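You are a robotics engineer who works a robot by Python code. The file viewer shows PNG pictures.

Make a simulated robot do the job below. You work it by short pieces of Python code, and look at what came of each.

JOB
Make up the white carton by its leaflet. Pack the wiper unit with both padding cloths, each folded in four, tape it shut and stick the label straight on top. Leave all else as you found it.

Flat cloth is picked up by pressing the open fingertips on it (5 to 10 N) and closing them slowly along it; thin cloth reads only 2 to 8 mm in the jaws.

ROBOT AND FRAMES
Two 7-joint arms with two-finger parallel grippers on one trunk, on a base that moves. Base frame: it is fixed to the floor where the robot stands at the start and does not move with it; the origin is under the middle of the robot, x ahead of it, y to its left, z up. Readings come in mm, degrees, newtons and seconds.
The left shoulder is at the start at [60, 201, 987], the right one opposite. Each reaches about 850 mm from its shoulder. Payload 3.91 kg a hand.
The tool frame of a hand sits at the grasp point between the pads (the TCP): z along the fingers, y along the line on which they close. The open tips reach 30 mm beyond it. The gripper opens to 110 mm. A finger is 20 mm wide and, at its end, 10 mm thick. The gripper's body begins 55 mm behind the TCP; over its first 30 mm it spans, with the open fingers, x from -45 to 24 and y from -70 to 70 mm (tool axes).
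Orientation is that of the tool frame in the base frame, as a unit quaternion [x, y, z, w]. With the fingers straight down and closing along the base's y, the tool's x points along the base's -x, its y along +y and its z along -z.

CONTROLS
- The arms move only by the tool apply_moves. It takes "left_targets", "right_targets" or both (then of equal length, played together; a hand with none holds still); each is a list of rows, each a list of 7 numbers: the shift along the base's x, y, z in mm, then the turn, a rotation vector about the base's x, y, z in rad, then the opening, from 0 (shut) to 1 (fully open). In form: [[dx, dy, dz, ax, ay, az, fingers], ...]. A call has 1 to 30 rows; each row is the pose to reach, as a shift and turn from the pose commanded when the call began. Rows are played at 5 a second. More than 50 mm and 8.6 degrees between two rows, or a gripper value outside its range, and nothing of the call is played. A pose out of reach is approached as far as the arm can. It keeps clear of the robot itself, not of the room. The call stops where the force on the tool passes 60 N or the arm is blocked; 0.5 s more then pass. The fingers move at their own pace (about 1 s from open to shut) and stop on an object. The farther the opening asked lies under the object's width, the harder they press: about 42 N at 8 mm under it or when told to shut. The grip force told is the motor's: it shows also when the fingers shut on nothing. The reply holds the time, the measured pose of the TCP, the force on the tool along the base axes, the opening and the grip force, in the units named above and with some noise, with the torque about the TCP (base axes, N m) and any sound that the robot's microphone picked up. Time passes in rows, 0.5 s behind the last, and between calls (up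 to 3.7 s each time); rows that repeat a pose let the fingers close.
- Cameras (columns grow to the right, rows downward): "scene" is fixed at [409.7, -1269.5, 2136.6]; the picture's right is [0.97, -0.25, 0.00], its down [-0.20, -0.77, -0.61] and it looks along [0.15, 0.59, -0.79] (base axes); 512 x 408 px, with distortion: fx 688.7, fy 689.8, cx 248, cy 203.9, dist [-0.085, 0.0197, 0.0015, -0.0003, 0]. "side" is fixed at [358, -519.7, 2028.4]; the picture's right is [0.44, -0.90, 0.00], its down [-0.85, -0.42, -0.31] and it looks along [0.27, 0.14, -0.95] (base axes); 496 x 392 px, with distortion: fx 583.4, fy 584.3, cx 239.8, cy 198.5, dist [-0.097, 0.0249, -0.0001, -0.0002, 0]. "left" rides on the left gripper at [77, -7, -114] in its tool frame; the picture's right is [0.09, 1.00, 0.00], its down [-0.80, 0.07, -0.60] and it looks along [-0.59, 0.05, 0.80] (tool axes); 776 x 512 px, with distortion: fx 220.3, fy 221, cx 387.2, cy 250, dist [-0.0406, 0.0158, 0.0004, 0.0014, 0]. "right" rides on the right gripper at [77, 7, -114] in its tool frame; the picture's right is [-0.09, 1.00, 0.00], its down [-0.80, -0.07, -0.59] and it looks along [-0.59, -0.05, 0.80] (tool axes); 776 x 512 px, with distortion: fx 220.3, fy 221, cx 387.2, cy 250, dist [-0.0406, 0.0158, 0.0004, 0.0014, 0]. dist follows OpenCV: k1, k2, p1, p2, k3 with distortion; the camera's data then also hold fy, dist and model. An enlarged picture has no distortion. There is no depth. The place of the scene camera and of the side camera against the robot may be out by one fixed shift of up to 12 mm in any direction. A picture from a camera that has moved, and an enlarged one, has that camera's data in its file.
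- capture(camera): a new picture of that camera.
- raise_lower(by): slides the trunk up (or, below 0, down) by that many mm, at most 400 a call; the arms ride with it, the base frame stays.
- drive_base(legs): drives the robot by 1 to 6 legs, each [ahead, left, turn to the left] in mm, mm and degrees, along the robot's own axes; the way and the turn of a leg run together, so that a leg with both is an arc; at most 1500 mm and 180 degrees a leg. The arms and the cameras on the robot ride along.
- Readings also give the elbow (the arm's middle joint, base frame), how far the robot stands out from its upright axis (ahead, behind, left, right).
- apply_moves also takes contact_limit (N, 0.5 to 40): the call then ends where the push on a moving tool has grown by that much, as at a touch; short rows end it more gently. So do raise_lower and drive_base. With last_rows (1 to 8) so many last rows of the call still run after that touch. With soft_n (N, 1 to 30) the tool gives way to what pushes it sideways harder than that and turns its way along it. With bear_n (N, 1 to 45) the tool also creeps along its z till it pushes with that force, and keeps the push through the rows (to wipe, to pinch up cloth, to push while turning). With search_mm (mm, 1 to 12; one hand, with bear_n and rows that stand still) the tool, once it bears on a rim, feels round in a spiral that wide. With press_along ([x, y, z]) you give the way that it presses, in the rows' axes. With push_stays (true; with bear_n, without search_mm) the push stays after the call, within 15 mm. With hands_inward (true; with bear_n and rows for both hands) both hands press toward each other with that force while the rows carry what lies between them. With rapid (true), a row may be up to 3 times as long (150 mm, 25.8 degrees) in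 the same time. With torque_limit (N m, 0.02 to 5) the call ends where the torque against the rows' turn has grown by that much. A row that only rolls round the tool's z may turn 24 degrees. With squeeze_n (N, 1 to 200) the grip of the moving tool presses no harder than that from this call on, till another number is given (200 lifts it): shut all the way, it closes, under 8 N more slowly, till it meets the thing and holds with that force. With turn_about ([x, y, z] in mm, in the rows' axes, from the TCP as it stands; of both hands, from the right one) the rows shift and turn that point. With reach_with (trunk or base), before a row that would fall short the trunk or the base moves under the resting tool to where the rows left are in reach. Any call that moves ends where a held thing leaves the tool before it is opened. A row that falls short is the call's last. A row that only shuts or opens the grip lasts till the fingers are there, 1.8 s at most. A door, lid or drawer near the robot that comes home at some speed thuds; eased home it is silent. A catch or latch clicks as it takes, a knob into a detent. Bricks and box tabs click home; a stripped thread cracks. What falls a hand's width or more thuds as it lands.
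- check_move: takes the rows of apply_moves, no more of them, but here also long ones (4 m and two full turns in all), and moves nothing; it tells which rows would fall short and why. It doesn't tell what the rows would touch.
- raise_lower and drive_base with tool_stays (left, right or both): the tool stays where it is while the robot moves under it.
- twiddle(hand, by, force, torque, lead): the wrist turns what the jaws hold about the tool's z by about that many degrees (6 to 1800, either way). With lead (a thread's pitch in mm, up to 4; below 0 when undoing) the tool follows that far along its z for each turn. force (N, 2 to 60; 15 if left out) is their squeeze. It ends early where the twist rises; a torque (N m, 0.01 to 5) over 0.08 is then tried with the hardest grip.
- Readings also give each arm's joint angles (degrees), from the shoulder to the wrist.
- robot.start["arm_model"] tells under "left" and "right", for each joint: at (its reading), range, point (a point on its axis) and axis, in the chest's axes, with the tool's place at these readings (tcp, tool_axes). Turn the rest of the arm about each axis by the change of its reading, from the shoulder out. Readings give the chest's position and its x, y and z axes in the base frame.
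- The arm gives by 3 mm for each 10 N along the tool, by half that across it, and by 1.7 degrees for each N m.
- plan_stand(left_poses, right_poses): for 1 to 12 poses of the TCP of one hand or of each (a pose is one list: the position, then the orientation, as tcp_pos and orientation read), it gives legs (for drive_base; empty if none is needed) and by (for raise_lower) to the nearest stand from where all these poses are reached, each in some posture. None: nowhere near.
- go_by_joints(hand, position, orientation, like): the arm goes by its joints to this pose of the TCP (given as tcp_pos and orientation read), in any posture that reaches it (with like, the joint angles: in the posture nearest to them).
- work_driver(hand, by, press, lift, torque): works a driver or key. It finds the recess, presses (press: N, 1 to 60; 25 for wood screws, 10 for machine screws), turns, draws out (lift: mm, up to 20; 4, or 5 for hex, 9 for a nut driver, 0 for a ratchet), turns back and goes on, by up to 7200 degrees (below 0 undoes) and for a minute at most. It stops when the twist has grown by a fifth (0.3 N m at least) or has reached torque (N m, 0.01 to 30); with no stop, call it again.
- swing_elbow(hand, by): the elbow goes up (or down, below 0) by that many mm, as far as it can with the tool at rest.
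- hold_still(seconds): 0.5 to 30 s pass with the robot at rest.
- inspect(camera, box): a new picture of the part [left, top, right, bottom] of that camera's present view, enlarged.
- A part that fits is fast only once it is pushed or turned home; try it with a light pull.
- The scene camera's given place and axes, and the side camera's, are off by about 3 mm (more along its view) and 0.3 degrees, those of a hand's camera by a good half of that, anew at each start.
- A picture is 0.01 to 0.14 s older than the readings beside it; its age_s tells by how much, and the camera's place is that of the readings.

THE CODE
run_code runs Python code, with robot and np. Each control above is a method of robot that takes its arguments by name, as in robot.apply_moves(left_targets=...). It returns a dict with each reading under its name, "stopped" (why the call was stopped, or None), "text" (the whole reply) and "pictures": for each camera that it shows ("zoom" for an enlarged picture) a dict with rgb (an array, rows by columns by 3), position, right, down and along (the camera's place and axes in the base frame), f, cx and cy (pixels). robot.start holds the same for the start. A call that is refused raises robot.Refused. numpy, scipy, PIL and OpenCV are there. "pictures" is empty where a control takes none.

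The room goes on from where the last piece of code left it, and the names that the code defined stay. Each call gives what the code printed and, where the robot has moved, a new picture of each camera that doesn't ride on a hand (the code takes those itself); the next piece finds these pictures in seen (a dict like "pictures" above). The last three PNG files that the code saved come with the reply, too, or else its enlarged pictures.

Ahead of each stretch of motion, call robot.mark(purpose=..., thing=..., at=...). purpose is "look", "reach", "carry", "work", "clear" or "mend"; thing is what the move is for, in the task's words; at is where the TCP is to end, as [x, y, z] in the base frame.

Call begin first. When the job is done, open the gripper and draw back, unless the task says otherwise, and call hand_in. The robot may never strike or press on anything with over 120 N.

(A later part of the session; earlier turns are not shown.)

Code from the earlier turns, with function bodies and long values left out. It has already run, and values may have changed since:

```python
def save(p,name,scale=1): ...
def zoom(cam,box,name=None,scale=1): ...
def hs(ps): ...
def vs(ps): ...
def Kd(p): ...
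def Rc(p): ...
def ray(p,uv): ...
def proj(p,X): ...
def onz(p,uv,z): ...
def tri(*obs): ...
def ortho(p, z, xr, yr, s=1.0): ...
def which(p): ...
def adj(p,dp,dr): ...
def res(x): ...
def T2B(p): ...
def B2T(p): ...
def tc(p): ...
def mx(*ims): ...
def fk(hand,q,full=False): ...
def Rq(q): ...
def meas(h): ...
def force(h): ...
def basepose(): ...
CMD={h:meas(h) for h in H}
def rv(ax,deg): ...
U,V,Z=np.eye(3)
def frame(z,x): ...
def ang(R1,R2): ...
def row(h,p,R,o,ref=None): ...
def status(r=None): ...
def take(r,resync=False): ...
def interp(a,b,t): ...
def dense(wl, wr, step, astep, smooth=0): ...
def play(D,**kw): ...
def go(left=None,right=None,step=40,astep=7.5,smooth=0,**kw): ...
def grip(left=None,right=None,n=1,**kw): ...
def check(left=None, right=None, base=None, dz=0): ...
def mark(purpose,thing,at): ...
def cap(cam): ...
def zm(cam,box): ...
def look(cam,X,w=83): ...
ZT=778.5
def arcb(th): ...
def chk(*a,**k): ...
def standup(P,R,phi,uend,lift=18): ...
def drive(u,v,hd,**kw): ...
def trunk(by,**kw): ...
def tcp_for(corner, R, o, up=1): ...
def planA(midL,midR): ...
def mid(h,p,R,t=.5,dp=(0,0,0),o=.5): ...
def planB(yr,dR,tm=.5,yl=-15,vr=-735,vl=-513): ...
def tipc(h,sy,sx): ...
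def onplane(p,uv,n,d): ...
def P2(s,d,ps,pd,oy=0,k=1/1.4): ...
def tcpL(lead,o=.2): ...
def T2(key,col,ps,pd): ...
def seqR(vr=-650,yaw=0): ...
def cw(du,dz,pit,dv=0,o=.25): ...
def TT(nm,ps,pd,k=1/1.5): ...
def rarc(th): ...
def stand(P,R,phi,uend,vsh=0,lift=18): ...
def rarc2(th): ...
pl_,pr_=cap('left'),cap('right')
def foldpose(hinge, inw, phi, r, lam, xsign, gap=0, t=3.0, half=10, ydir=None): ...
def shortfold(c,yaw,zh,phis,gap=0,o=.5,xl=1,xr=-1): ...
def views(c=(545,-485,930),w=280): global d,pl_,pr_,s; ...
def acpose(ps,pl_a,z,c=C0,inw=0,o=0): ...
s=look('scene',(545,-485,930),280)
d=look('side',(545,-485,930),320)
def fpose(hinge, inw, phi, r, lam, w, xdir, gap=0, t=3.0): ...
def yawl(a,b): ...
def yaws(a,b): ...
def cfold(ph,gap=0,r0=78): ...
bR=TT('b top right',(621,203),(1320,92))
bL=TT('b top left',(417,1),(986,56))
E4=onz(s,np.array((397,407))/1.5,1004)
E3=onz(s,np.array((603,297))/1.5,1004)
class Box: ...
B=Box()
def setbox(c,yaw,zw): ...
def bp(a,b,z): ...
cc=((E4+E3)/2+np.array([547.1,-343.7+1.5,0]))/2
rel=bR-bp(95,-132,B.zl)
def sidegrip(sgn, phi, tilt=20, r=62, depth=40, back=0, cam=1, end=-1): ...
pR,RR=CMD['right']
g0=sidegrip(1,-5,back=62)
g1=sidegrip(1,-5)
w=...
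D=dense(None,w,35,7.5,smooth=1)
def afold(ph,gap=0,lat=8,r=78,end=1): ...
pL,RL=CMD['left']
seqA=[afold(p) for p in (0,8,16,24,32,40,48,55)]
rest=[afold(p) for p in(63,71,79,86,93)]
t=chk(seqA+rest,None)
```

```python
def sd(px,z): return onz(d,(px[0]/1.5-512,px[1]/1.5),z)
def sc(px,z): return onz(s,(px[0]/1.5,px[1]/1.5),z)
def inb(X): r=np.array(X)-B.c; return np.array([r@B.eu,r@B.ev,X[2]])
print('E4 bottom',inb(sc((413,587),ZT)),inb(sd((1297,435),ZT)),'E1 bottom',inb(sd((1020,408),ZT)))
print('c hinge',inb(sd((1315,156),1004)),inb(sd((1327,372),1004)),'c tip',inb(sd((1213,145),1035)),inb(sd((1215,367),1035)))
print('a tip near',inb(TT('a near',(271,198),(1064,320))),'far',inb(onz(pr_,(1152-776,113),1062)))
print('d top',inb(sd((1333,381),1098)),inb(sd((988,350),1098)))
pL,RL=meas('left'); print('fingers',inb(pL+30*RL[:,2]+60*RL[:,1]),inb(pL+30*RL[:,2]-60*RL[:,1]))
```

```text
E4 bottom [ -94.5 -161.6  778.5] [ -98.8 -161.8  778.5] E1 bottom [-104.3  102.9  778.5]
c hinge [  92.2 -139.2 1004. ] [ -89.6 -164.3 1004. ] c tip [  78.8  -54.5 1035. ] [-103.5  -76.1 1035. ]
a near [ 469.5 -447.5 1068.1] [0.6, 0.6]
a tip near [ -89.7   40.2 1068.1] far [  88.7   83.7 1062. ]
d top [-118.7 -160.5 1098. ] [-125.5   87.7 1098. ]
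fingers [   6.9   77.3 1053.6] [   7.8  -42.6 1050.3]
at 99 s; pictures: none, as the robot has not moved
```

```python
def lfinger(lat,b,z,lam,pit,w=110):
    # left hand from the tip centre of its left finger, in the box frame
    la=np.radians(lam); inw=-B.ev
    zz=np.sin(la)*inw-np.cos(la)*Z; yy=np.cos(la)*inw+np.sin(la)*Z
    Q=rv(B.ev,-pit); zz=Q@zz; yy=Q@yy
    return bp(lat,b,z)-30*zz+(w/2+5)*yy,frame(zz,-B.eu),w/110
pR,RR=CMD['right']
Lw=[lfinger(4.5,69,1049.5,3,6),lfinger(2,62,1044.5,7,7),lfinger(0,55,1038,11,8)]
Rw=[(pR-22*B.ev*t,RR,0) for t in(.4,.8,1)]
print(CMD['left'][0],Lw[0][0]); t=chk(Lw,Rw); print(t)
if t.startswith('every'):
    mark('work','carton: square it and fold the left short flap',Lw[-1][0])
    go(Lw,Rw,step=5,astep=3,contact_limit=9); status(); views()
```

```text
[ 566.7 -463.  1081.8] [ 562.8 -467.2 1082.4]
every row is in reach
>> None | left joints allow a turn about the tool's z of: [230.0, -190.0] / right joints allow a turn about the tool's z of: [100.0, -280.0]
left: p[ 556.8 -475.7 1079.9] z[0.16, -0.15, -0.98] x[-0.98, -0.13, -0.14] w 109.9 g 0.0 F[2.6 2.  3.5] M[0.29, -0.01, -0.16] q[-48, 34, -32, 94, 4, 53, 23] err [-0.3  1.   1.4] 1.7
right: p[ 679.4 -609.2 1076.4] z[-0.15, 0.93, -0.34] x[0.04, 0.35, 0.94] w 2.8 g 42.0 F[-1.9 -1.2  0.3] M[-0.12, 0.12, 0.68] q[2, 58, -12, 55, 56, 92, 69] err [-0.8 -0.8 -1. ] 1.0
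base [  75.3 -520.4    0.5] chest z 1106.9 t 101.2
at 101 s; pictures: scene, side, a.png, b.png
```

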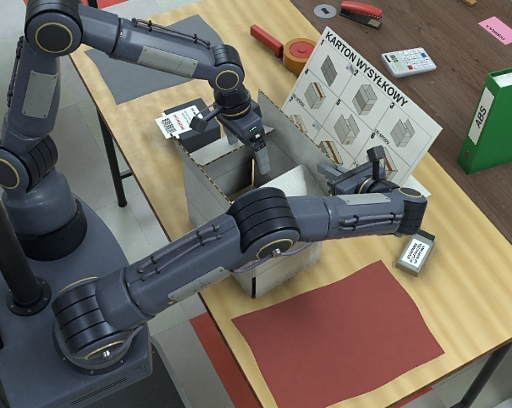

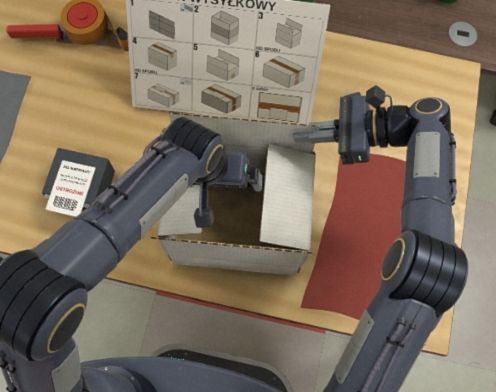

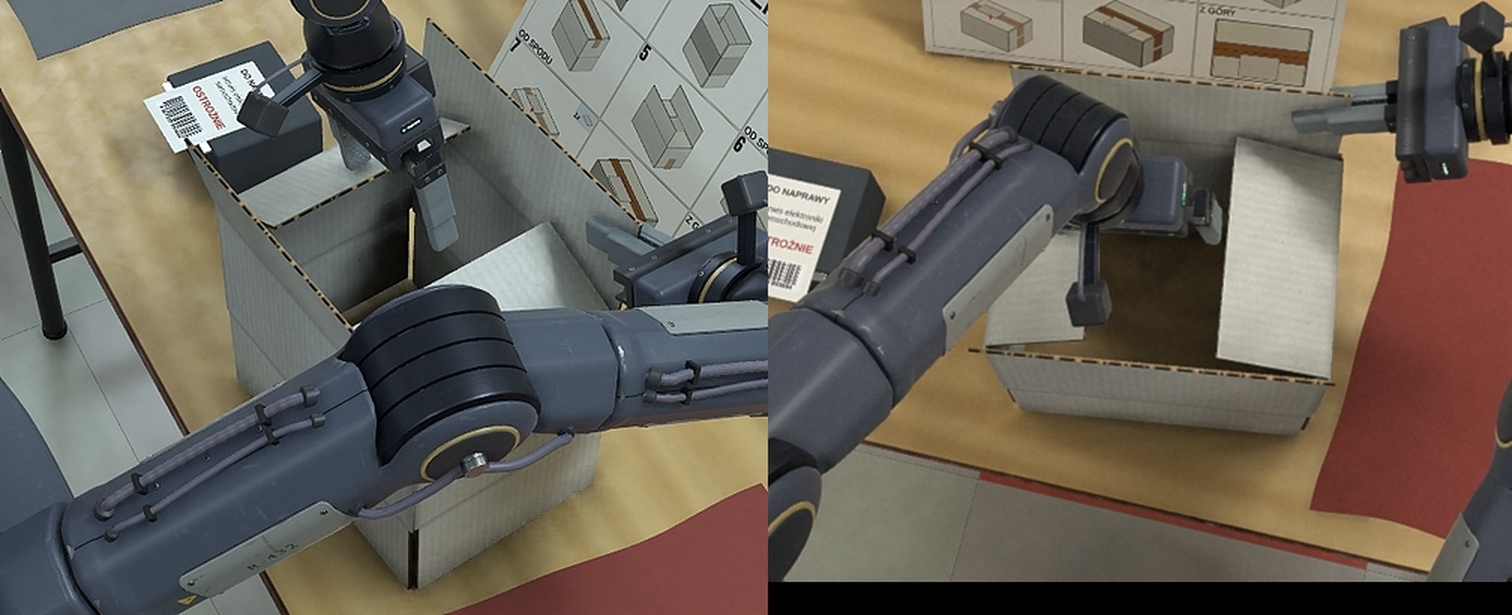

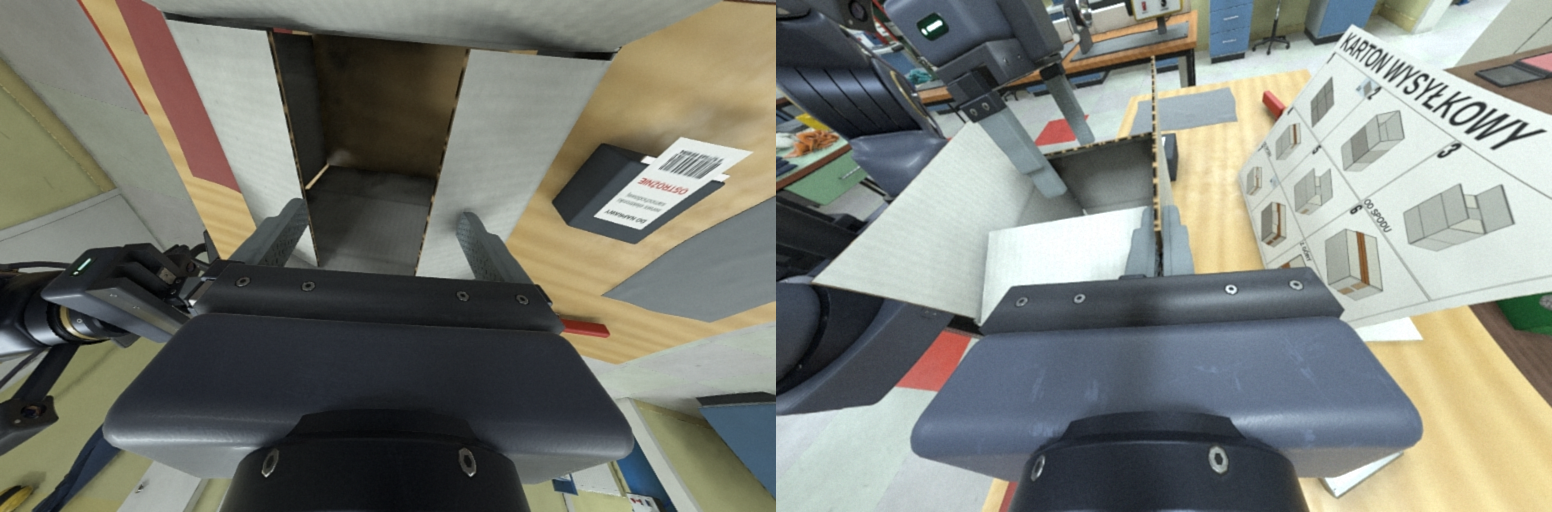

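```python
print('E4 bottom',inb(sc((413,587),ZT)),inb(sd((1299,435),ZT)),'E1 bottom',inb(sd((1021,409),ZT)))
print('c hinge',inb(sd((1342,160),1004)),inb(sd((1329,375),1004)),'c tip',inb(sd((1238,137),1033)),inb(sd((1217,357),1033)))
print('a tip near',inb(TT('a near',(275,229),(1083,340))),'far',inb(sc((471,127),1048)))
print('d top',inb(sd((1335,384),1098)),inb(sd((970,350),1098)))
print('from left cam: a tip',inb(onz(pl_,(470,50),1048)),inb(onz(pl_,(418,270),1048)),'a hinge',inb(onz(pl_,(612,60),1004)),inb(onz(pl_,(508,240),1004)),'c tip',inb(onz(pl_,(268,30),1033)),inb(onz(pl_,(315,260),1033)))
pL,RL=meas('left'); print('fingers',inb(pL+30*RL[:,2]+60*RL[:,1]),inb(pL+30*RL[:,2]-60*RL[:,1]))
```

```text
E4 bottom [ -94.5 -161.6  778.5] [ -98.5 -163.7  778.5] E1 bottom [-105.2  101.8  778.5]
c hinge [  91.3 -161.8 1004. ] [ -91.9 -166.1 1004. ] c tip [  89.   -73.9 1033. ] [ -95.   -76.8 1033. ]
a near [ 463.1 -463.1 1050.9] [0.7, 0.7]
a tip near [ -97.6   25.4 1050.9] far [  89.6   32.1 1048. ]
d top [-120.7 -162.1 1098. ] [-127.   100.6 1098. ]
from left cam: a tip [ -97.4   25.7 1048. ] [  51.6   30.3 1048. ] a hinge [-100.1  107.3 1004. ] [  33.1  112.4 1004. ] c tip [ -95.6  -79.4 1033. ] [  84.2  -78.3 1033. ]
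fingers [  -1.9   57.2 1040.8] [  -1.6  -61.2 1060.4]
at 101 s; pictures: none, as the robot has not moved
```

```python
Lw=[lfinger(0,47,1029,14,9),lfinger(0,38,1018,16,10),lfinger(0,30,1008,15,10),lfinger(0,28,1004,8,10),lfinger(0,28,1002.5,0,10)]
t=chk(Lw,None); print(t)
if t.startswith('every'):
    mark('work','carton: hold both short flaps down',Lw[-1][0])
    go(Lw,None,step=6,astep=3,contact_limit=10); status(); views()
```

```text
every row is in reach
>> stopped in row 14 (left hand): the force on the tool changed by as much as was asked; the commanded pose now lies on the row's line, as far along as the tool got | left joints allow a turn about the tool's z of: [240.0, -180.0] / stopped in row 14 (left hand): the force on the tool changed by as much as was asked; the commanded pose now lies on the row's line, as far along as the tool got
left: p[ 559.3 -508.5 1039. ] z[0.17, 0.0, -0.99] x[-0.98, -0.12, -0.17] w 109.9 g 0.0 F[ 0.2 -0.8  2.7] M[0.05, 0.08, 0.02] q[-55, 44, -37, 92, 3, 50, 30] err [0. 0. 0.] 0.0
right: p[ 680.7 -611.2 1076.4] z[-0.14, 0.93, -0.34] x[0.04, 0.35, 0.94] w 2.8 g 41.8 F[0.3 0.7 0.3] M[-0.02, -0.01, 0.29] q[2, 58, -12, 54, 56, 92, 69] err [ 0.5 -2.8 -1. ] 0.9
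base [  75.3 -520.4    0.5] chest z 1106.4 t 104.7
at 105 s; pictures: scene, side, a.png, b.png
```

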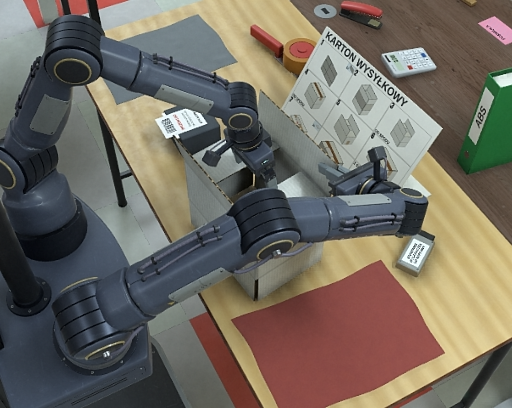

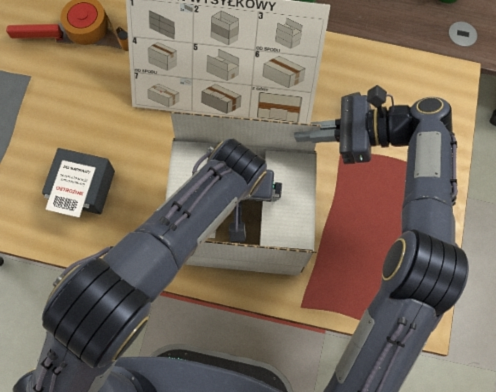

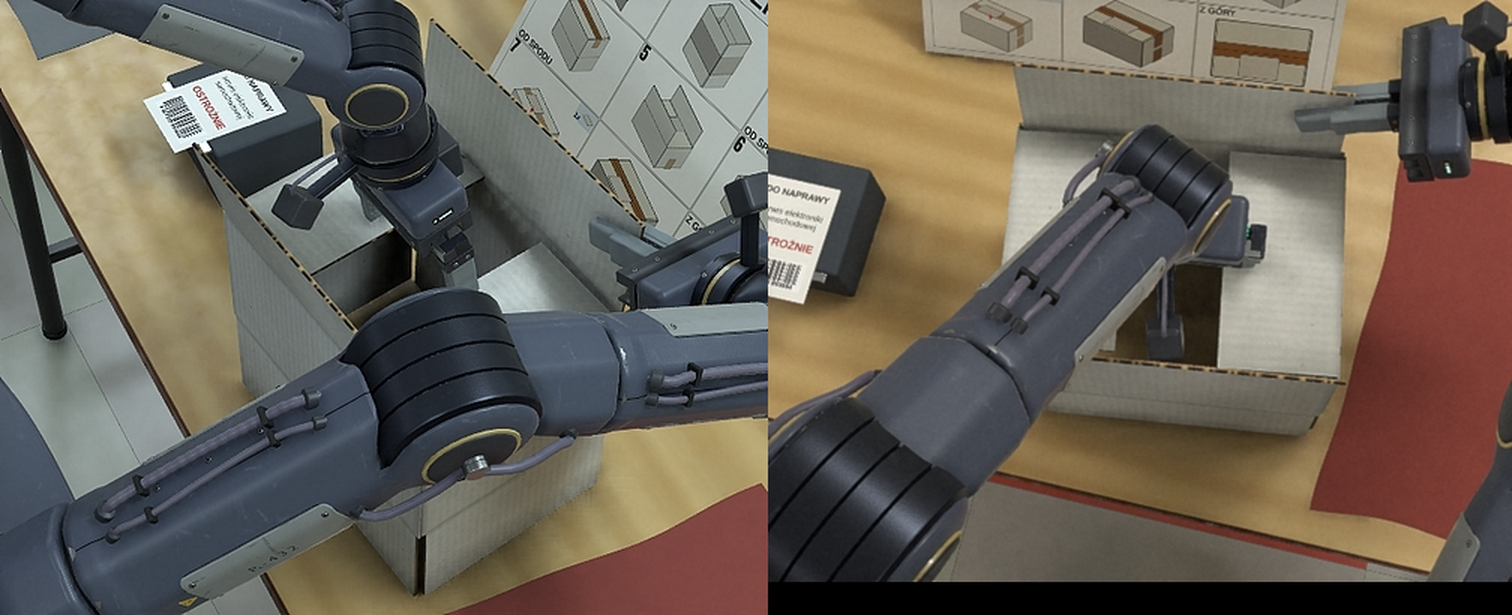

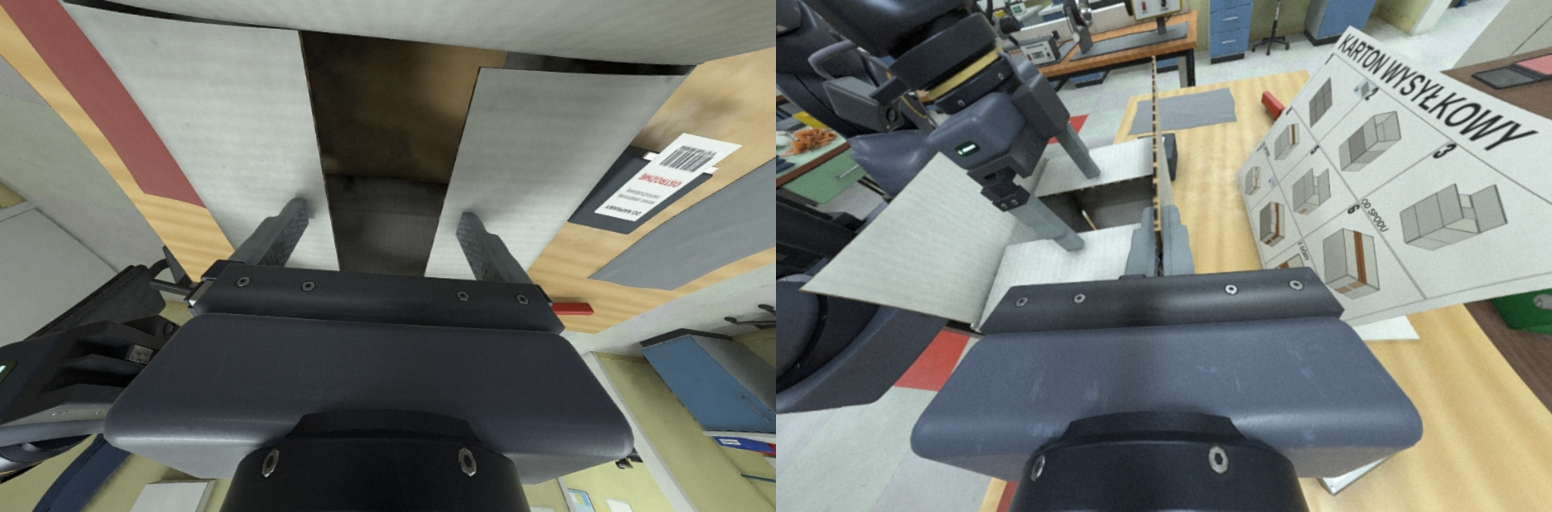

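```python
an=inb(onz(pl_,(479,68),1010)); ah=inb(onz(pl_,(697,66),1004)); cn=inb(onz(pl_,(299,31),1010)); ch=inb(onz(pl_,(66,3),1004)); a2=inb(onz(pl_,(425,274),1010)); c2=inb(onz(pl_,(339,268),1010))
print('a near tip',an,'a hinge',ah,'c near tip',cn,'c hinge',ch,a2,c2)
print('short yaw',yaws(an,a2),yaws(cn,c2),'long yaw',yawl(ah,ch))
print('bottom',inb(sd((1306,435),ZT)),inb(sd((1045,411),ZT)),inb(sc((419,594),ZT)),'c hinge',inb(sd((1344,156),1004)),inb(sd((1338,380),1004)),'a hinge far',inb(sd((1019,131),1004)))
print('b top',inb(sd((1015,66),1101)),inb(sd((1340,94),1101)))
```

```text
a near tip [ -92.1    2.4 1010. ] a hinge [-100.3  101.6 1004. ] c near tip [ -96.5  -78.  1010. ] c hinge [ -91.6 -174.5 1004. ] [  60.7   11.3 1010. ] [  62.7  -70.1 1010. ]
short yaw 3.3199337770090502 2.824304110814882 long yaw 1.804361948403001
bottom [ -97.8 -170.3  778.5] [-104.3   78.8  778.5] [ -94.  -169.7  778.5] c hinge [  95.  -163.1 1004. ] [ -95.  -173.5 1004. ] a hinge far [  85.2  108.3 1004. ]
b top [  98.2  102.7 1101. ] [ 104.3 -147.3 1101. ]
at 105 s; pictures: none, as the robot has not moved
```

```python
pL,RL=CMD['left']; pR,RR=CMD['right']
mark('work','carton: hold both short flaps down',pL-8*Z)
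pL1=pL-2.8*B.ev+(-1)*B.eu; RL1=rv(Z,1.6)@RL
go([(pL1,RL1,1)],[(pR-5.5*B.ev,RR,0)],step=2)
go([(pL1-8.5*Z,RL1,1)],None,step=2,contact_limit=6); status(); views()
```

```text
>> None | left joints allow a turn about the tool's z of: [240.0, -180.0] / right joints allow a turn about the tool's z of: [100.0, -280.0]
>> None | left joints allow a turn about the tool's z of: [240.0, -180.0]
left: p[ 558.4 -510.3 1030.7] z[0.18, 0.0, -0.98] x[-0.97, -0.14, -0.18] w 109.9 g 0.1 F[1.  1.2 4.1] M[0.17, 0.01, 0.0] q[-55, 45, -37, 92, 3, 48, 31] err [-0.1  1.   0.2] 0.6
right: p[ 681.  -616.  1076.4] z[-0.15, 0.93, -0.34] x[0.04, 0.35, 0.94] w 2.8 g 41.7 F[-0.7 -0.9  0.4] M[-0.05, 0.04, 0.25] q[2, 58, -12, 54, 56, 93, 69] err [ 0.2 -2.1 -1. ] 1.0
base [  75.3 -520.4    0.5] chest z 1106.4 t 107.3
at 107 s; pictures: scene, side, a.png, b.png
```

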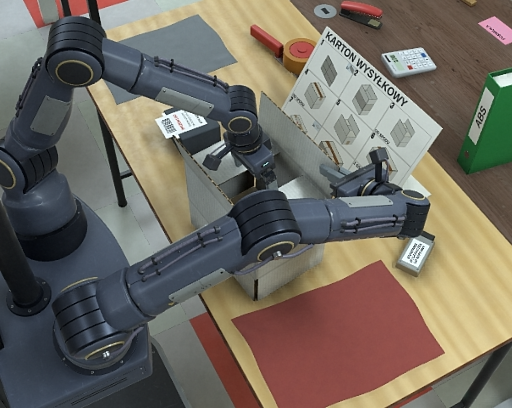

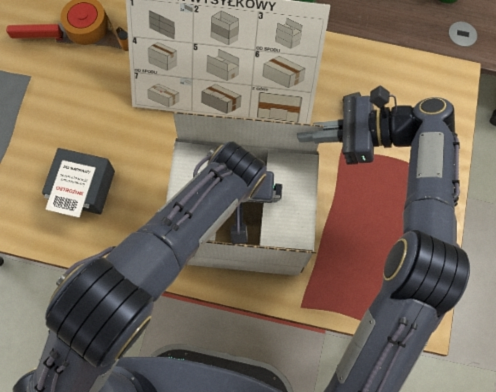

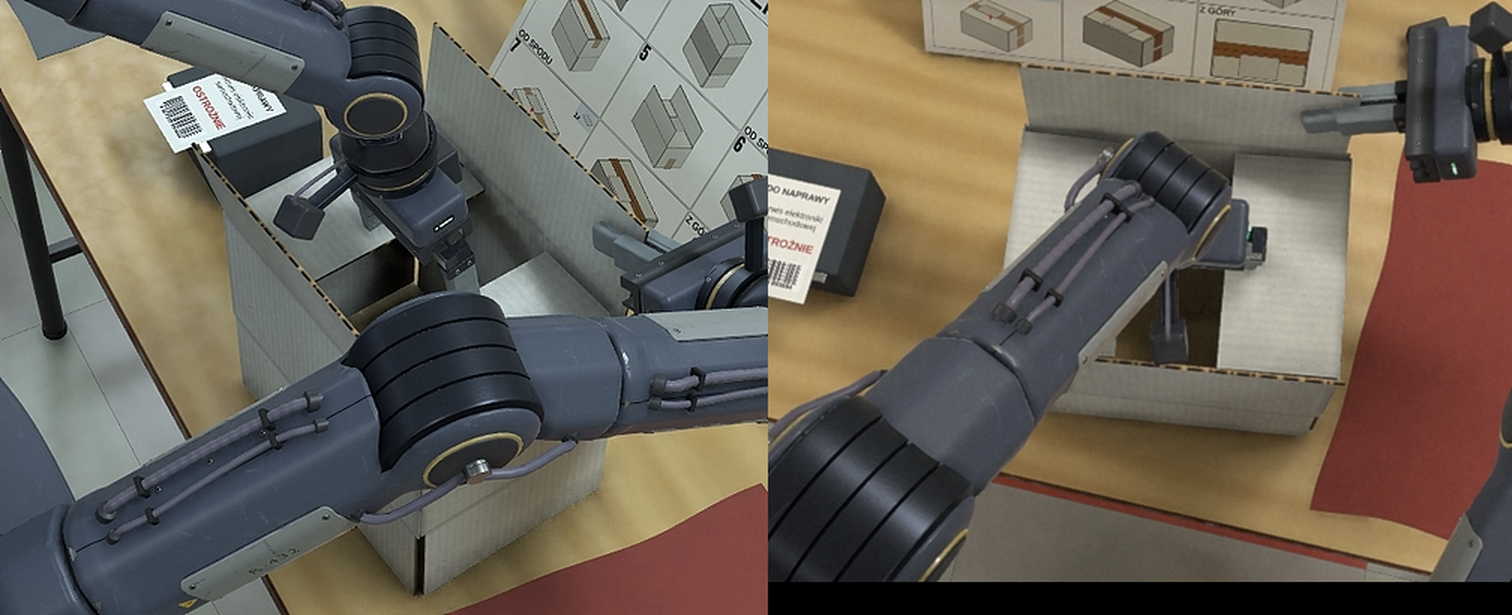

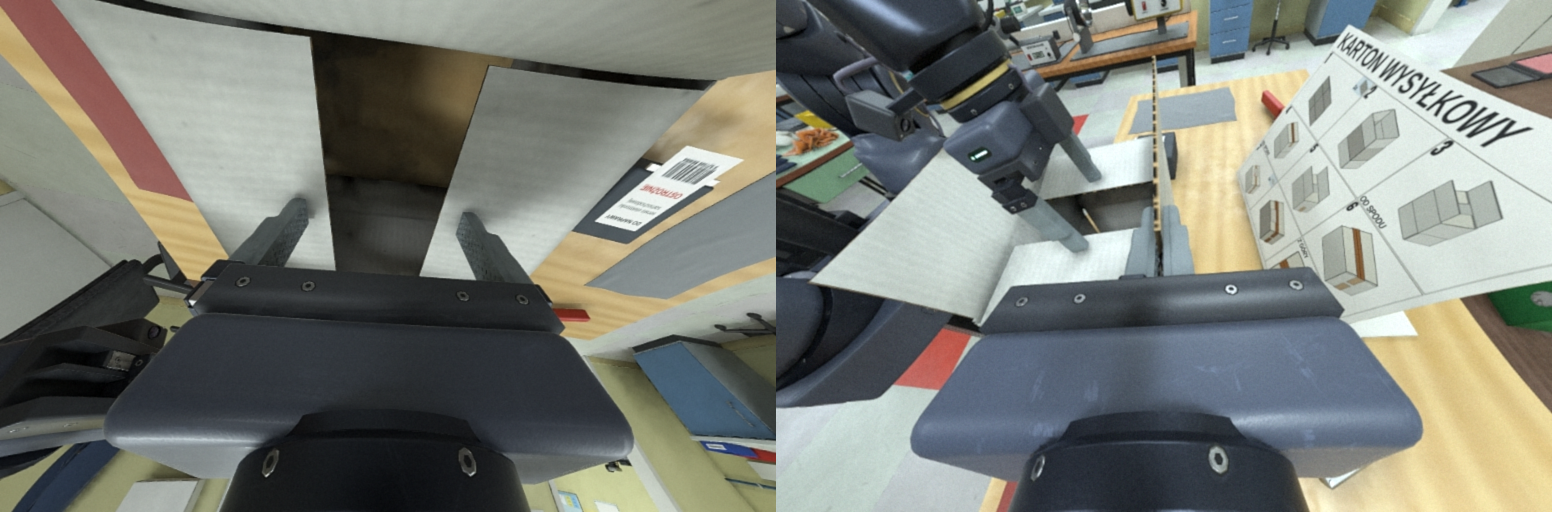

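```python
gp,gR=sidegrip(1,-5); hloc=gR.T@(bp(95,-132,B.zl)-gp)
pm,Rm=meas('right'); hb=pm+Rm@hloc; print('hinge pt',inb(hb))
B_old=(B.c.copy(),B.yaw)
setbox((hb+rv(Z,7.5)@np.array([-95,132,0]))[:2],7.5,1005.5); print(B.c,inb(sd((1351,158),1004)),inb(sd((1026,131),1004)),inb(sd((1339,381),1004)))
pR0,RR0=CMD['right']; hbc=hb+(pR0-pm)
def bfold(ph):
    Q=rv(B.ev,-(ph+5)); return Q@(pR0-hbc)+hbc,Q@RR0,0
seq=[bfold(p) for p in(1,8,15,22,29,36,42,48)]; print(inb(seq[-1][0])); t=chk(None,seq+[bfold(60),bfold(72)]); print(t)
if t.startswith('every'):
    mark('work','carton: fold the far long flap',seq[-1][0])
    play({'right':seq},contact_limit=12); status(); views()
```

```text
hinge pt [  95.1 -161.5 1004.5]
[ 563.2 -509.9    0. ] [  93.6 -139.5 1004. ] [  92.3  132.2 1004. ] [ -96.1 -140.2 1004. ]
[  42.4 -118.4 1055.1]
every row is in reach
>> None | right joints allow a turn about the tool's z of: [180.0, -250.0]
left: p[ 557.2 -510.7 1030.1] z[0.17, 0.0, -0.98] x[-0.97, -0.14, -0.17] w 109.9 g 0.1 F[-0.8  0.3  3.3] M[0.19, 0.1, 0.02] q[-55, 45, -36, 92, 4, 49, 31] err [-1.4  0.7 -0.4] 0.5
right: p[ 620.8 -623.2 1054.9] z[0.14, 0.96, -0.23] x[-0.73, 0.26, 0.63] w 2.8 g 41.7 F[2.5 0.3 0.8] M[-0.32, 0.36, 0.15] q[11, 44, -2, 89, 64, 70, -2] err [ 0.  -1.4 -0.2] 1.0
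base [  75.3 -520.4    0.5] chest z 1106.4 t 110.4
at 110 s; pictures: scene, side, a.png, b.png
```

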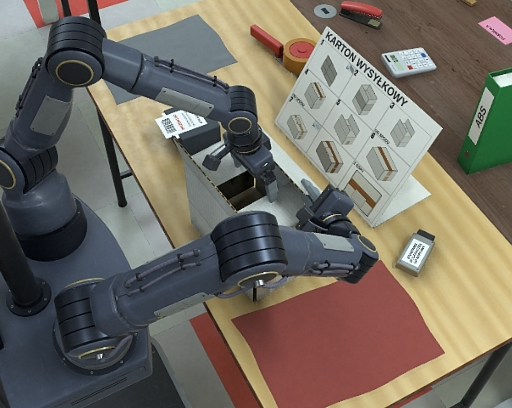

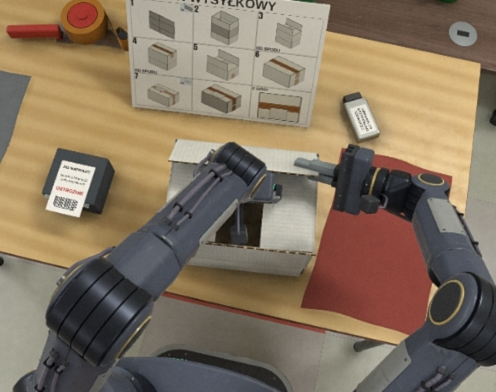

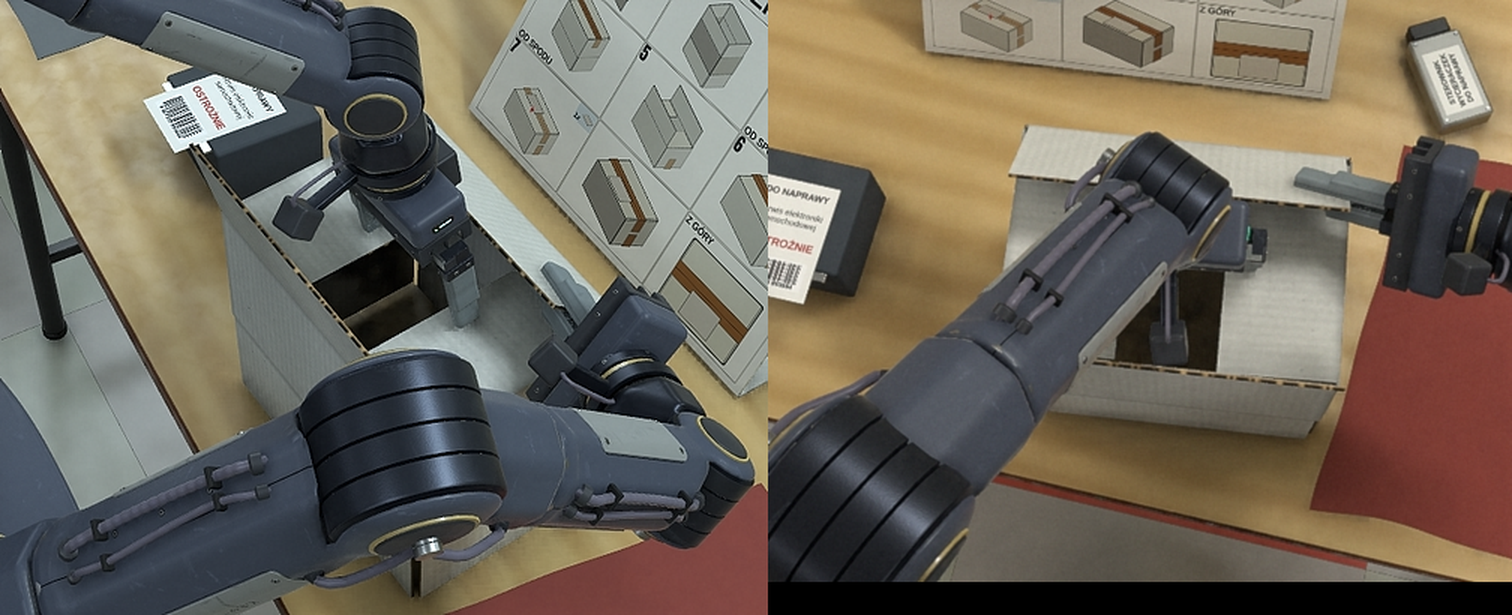

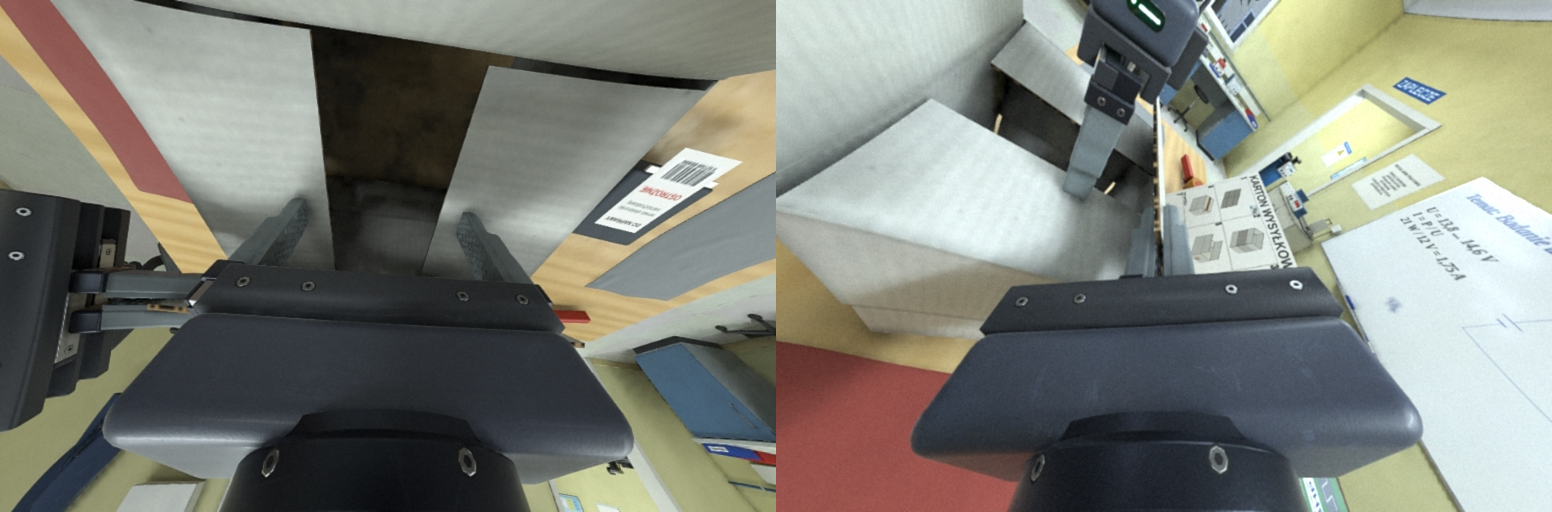

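```python
def dfold(ph,gap=0,vv=25,r=80,o=.6): return (*foldpose(bp(-95,vv,B.zl),B.eu,ph,r,np.interp(ph,[-15,40,90],[28,25,12]),-1,gap),o)
pL,RL=CMD['left']; d0=dfold(-14,10)
Lw=[(pL+[-3,0,14],RL,1),(pL-14*B.eu+55*Z,RL,1),(bp(-60,12,1150),interp((pL,RL,0),d0,.4)[1],.8),(d0[0]+[-2,0,32],d0[1],.6),d0]
Rw=[bfold(48),bfold(48),bfold(56),bfold(66),bfold(72)]
seq=[dfold(p) for p in(-14,-5,5,15,25,35,45,55,65,75,83,90)]
t=chk(Lw+seq,Rw+[bfold(72)]*4+[bfold(p) for p in(68,64,60,56,52,50,50,50)]); print(inb(d0[0]),t)
if t.startswith('every'):
    mark('reach','carton: near long flap',d0[0])
    go(Lw,Rw,step=30,astep=5); status(); views()
```

```text
[-150.4   25.  1104.1] every row is in reach
>> None | left joints allow a turn about the tool's z of: [260.0, -110.0] / right joints allow a turn about the tool's z of: [210.0, -140.0]
left: p[ 410.3 -502.9 1102.6] z[0.46, 0.05, -0.88] x[-0.88, -0.11, -0.47] w 66.2 g 0.0 F[ 0.3  0.1 -0.1] M[0.0, 0.09, 0.01] q[-99, 23, -53, 121, -25, 44, 68] err [-0.5  1.8 -1.5] 0.7
right: p[ 605.3 -624.9 1029.5] z[0.2, 0.97, -0.1] x[-0.93, 0.22, 0.3] w 2.8 g 42.1 F[1.2 0.2 3.7] M[-0.26, 0.12, 0.14] q[17, 47, 2, 94, 70, 71, -36] err [ 0.  -1.1  0.1] 1.2
base [  75.3 -520.4    0.5] chest z 1106.5 t 113.3
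at 113 s; pictures: scene, side, a.png, b.png
```

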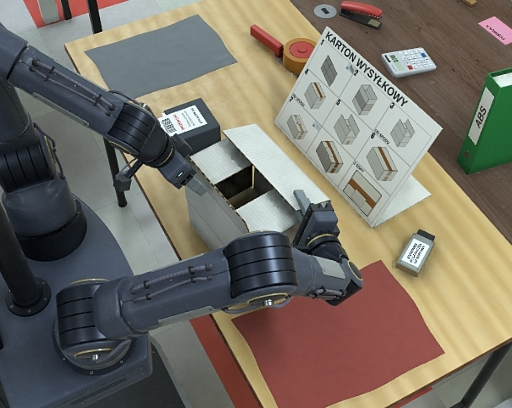

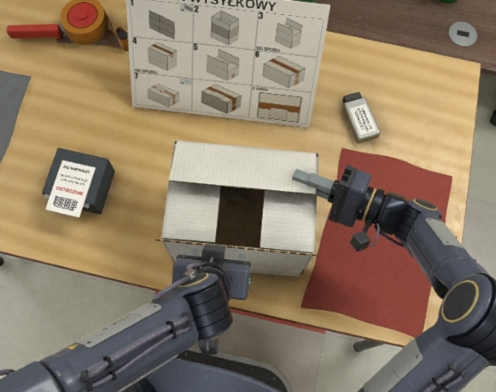

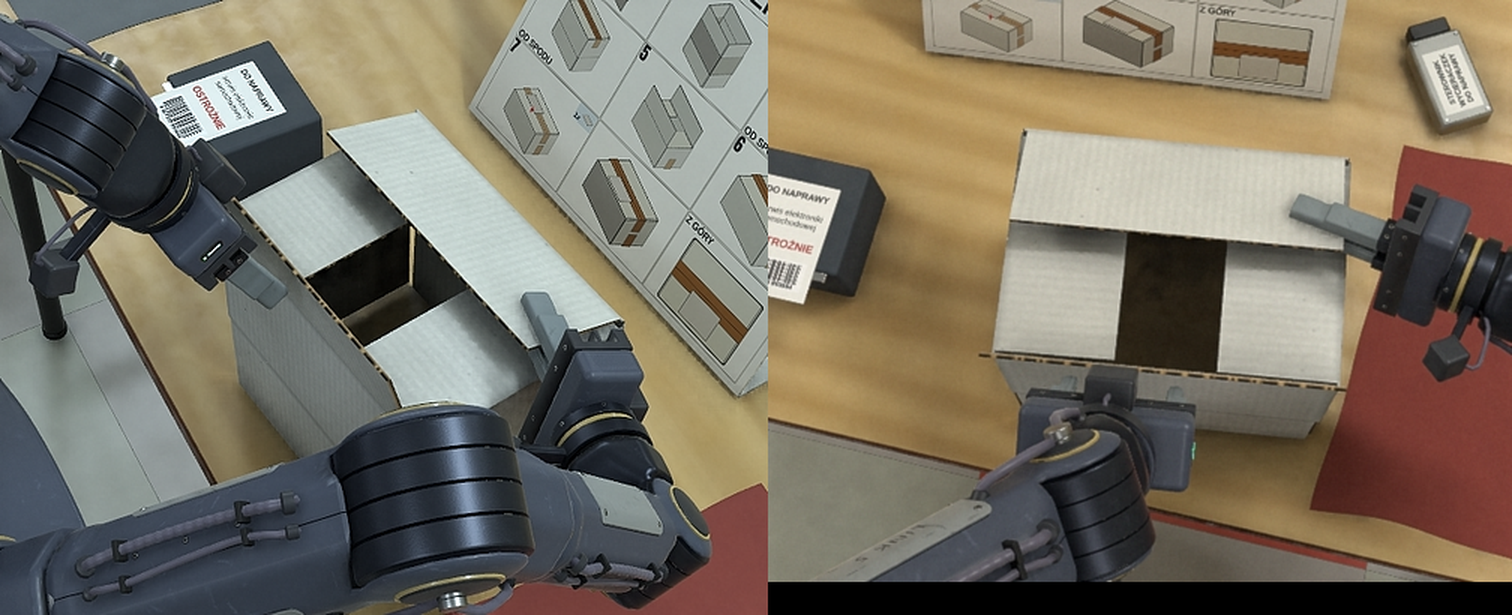

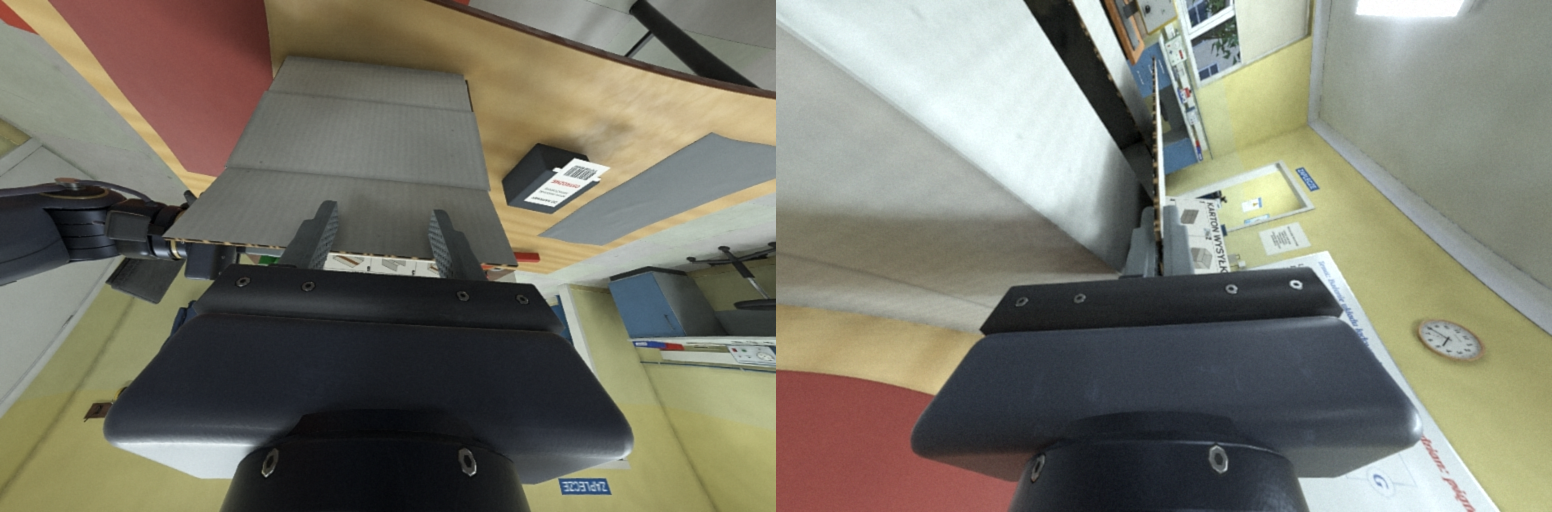

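```python
seq=[dfold(p) for p in(-14,-5,5,15,25,35,45,55,65,75,83,89)]
Rw=[bfold(72)]*6+[bfold(p) for p in(69,66,63,60,58,56)]
mark('work','carton: fold the near long flap',seq[-1][0])
play({'left':seq,'right':Rw},contact_limit=12); status(); views()
```

```text
>> None | left joints allow a turn about the tool's z of: [240.0, -190.0] / right joints allow a turn about the tool's z of: [190.0, -240.0]
left: p[ 537.8 -486.8 1041.2] z[0.21, 0.02, -0.98] x[-0.97, -0.13, -0.21] w 66.2 g 0.0 F[-3.7 -0.6  4.6] M[0.18, 0.15, 0.13] q[-55, 38, -34, 99, -5, 46, 36] err [-0.9  1.1  0. ] 0.6
right: p[ 615.8 -624.9 1046.1] z[0.19, 0.96, -0.19] x[-0.81, 0.26, 0.52] w 2.8 g 41.6 F[5.2 0.8 0.1] M[-0.43, 0.01, -0.61] q[13, 44, -1, 92, 68, 69, -15] err [ 1.4 -2.3 -1.2] 1.5
base [  75.3 -520.4    0.5] chest z 1106.5 t 120.4
at 120 s; pictures: scene, side, a.png, b.png
```

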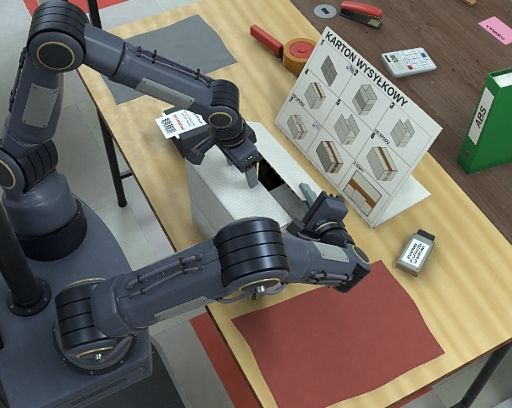

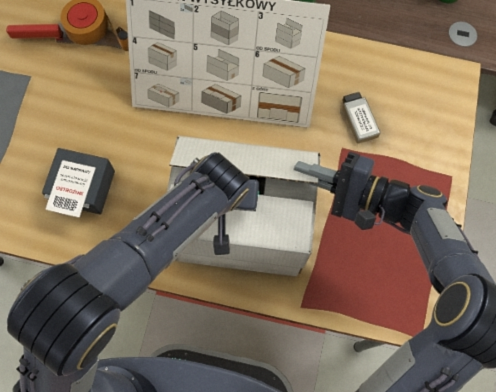

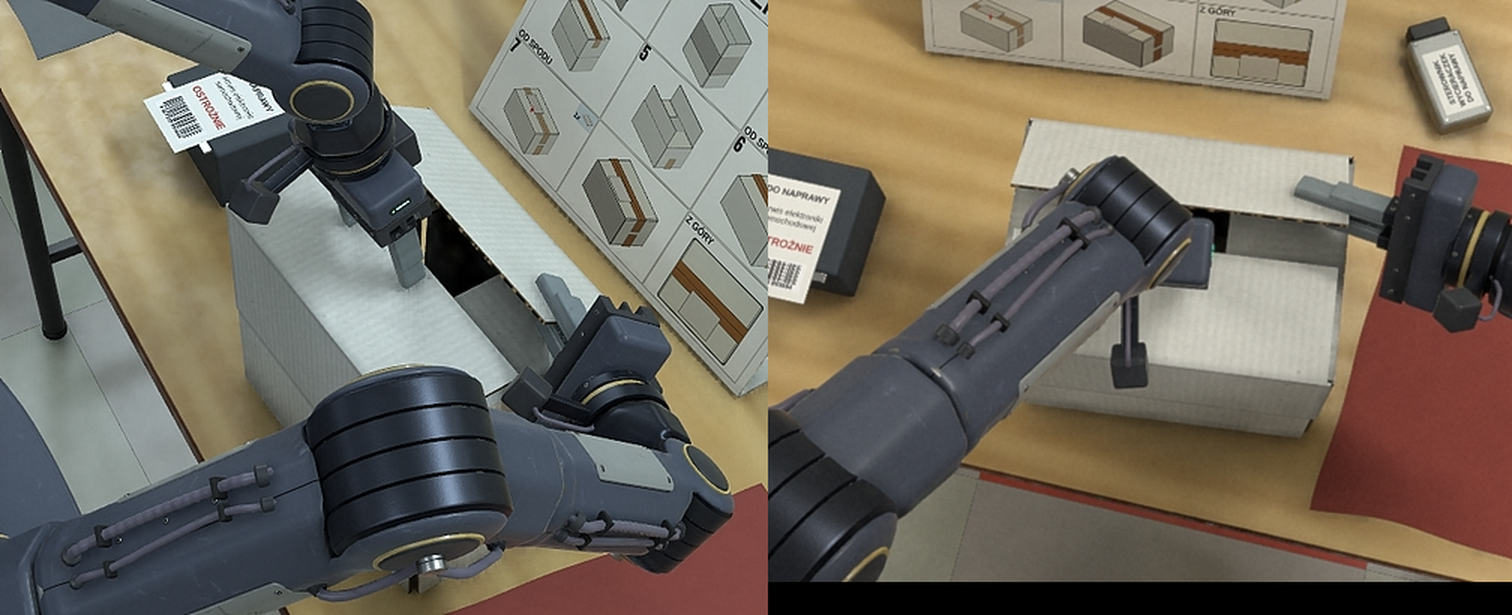

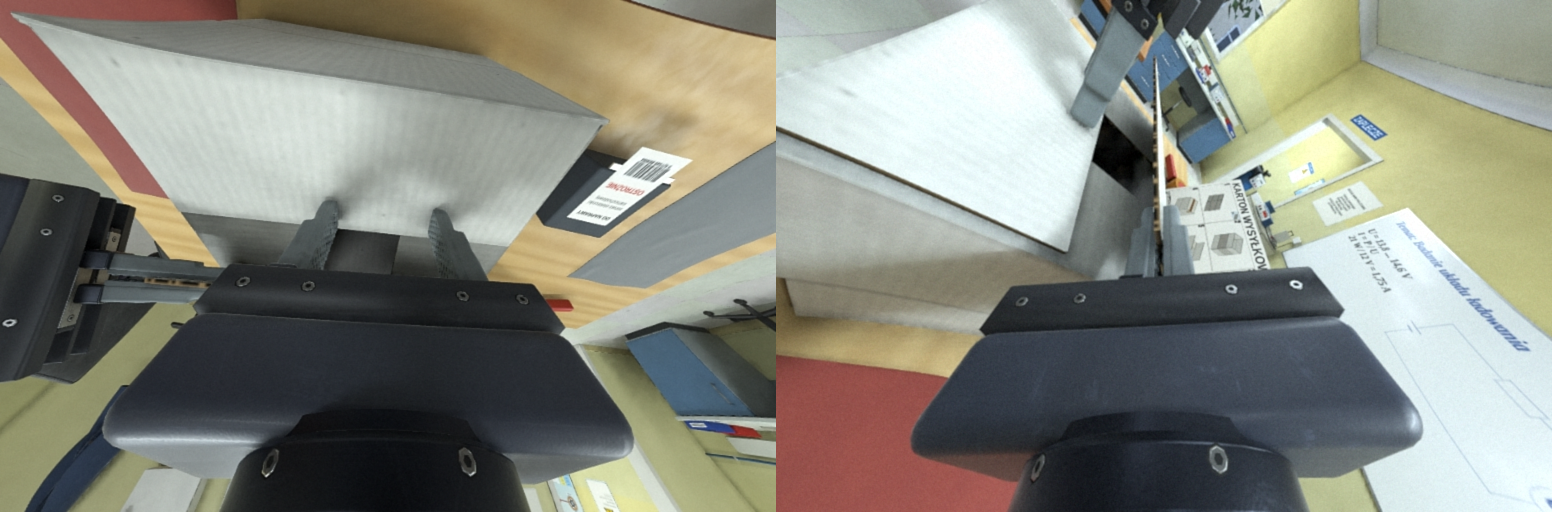

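```python
p42,R42,_=bfold(40)
mark('clear','carton: far long flap',p42-70*R42[:,2])
play({'right':[bfold(50),bfold(44),bfold(40),(p42,R42,.22)]+[(p42-b_*R42[:,2],R42,.25) for b_ in(15,35,55,75)]})
mark('clear','carton: near long flap',bp(-90,25,1150))
seq=[dfold(p,0) for p in(80,68,56,45,36,28)]+[dfold(24,12)]
play({'left':seq}); status(); views()
```

```text
>> None | right joints allow a turn about the tool's z of: [160.0, -260.0]
>> None | left joints allow a turn about the tool's z of: [250.0, -110.0]
left: p[ 464.9 -495.5 1112.5] z[0.44, 0.04, -0.9] x[-0.89, -0.12, -0.44] w 66.2 g 0.0 F[0.1 0.4 0.1] M[-0.03, 0.07, -0.01] q[-86, 26, -50, 113, -20, 44, 56] err [-0.8  2.1 -1.8] 0.9
right: p[ 619.7 -693.8 1080. ] z[0.1, 0.96, -0.25] x[-0.64, 0.26, 0.72] w 27.6 g 0.0 F[0.9 0.5 0.3] M[-0.04, 0.04, 0.15] q[15, 41, -6, 82, 58, 82, 11] err [-0.1 -0.8 -0.3] 0.9
base [  75.3 -520.4    0.5] chest z 1106.8 t 125.2
at 125 s; pictures: scene, side, a.png, b.png
```

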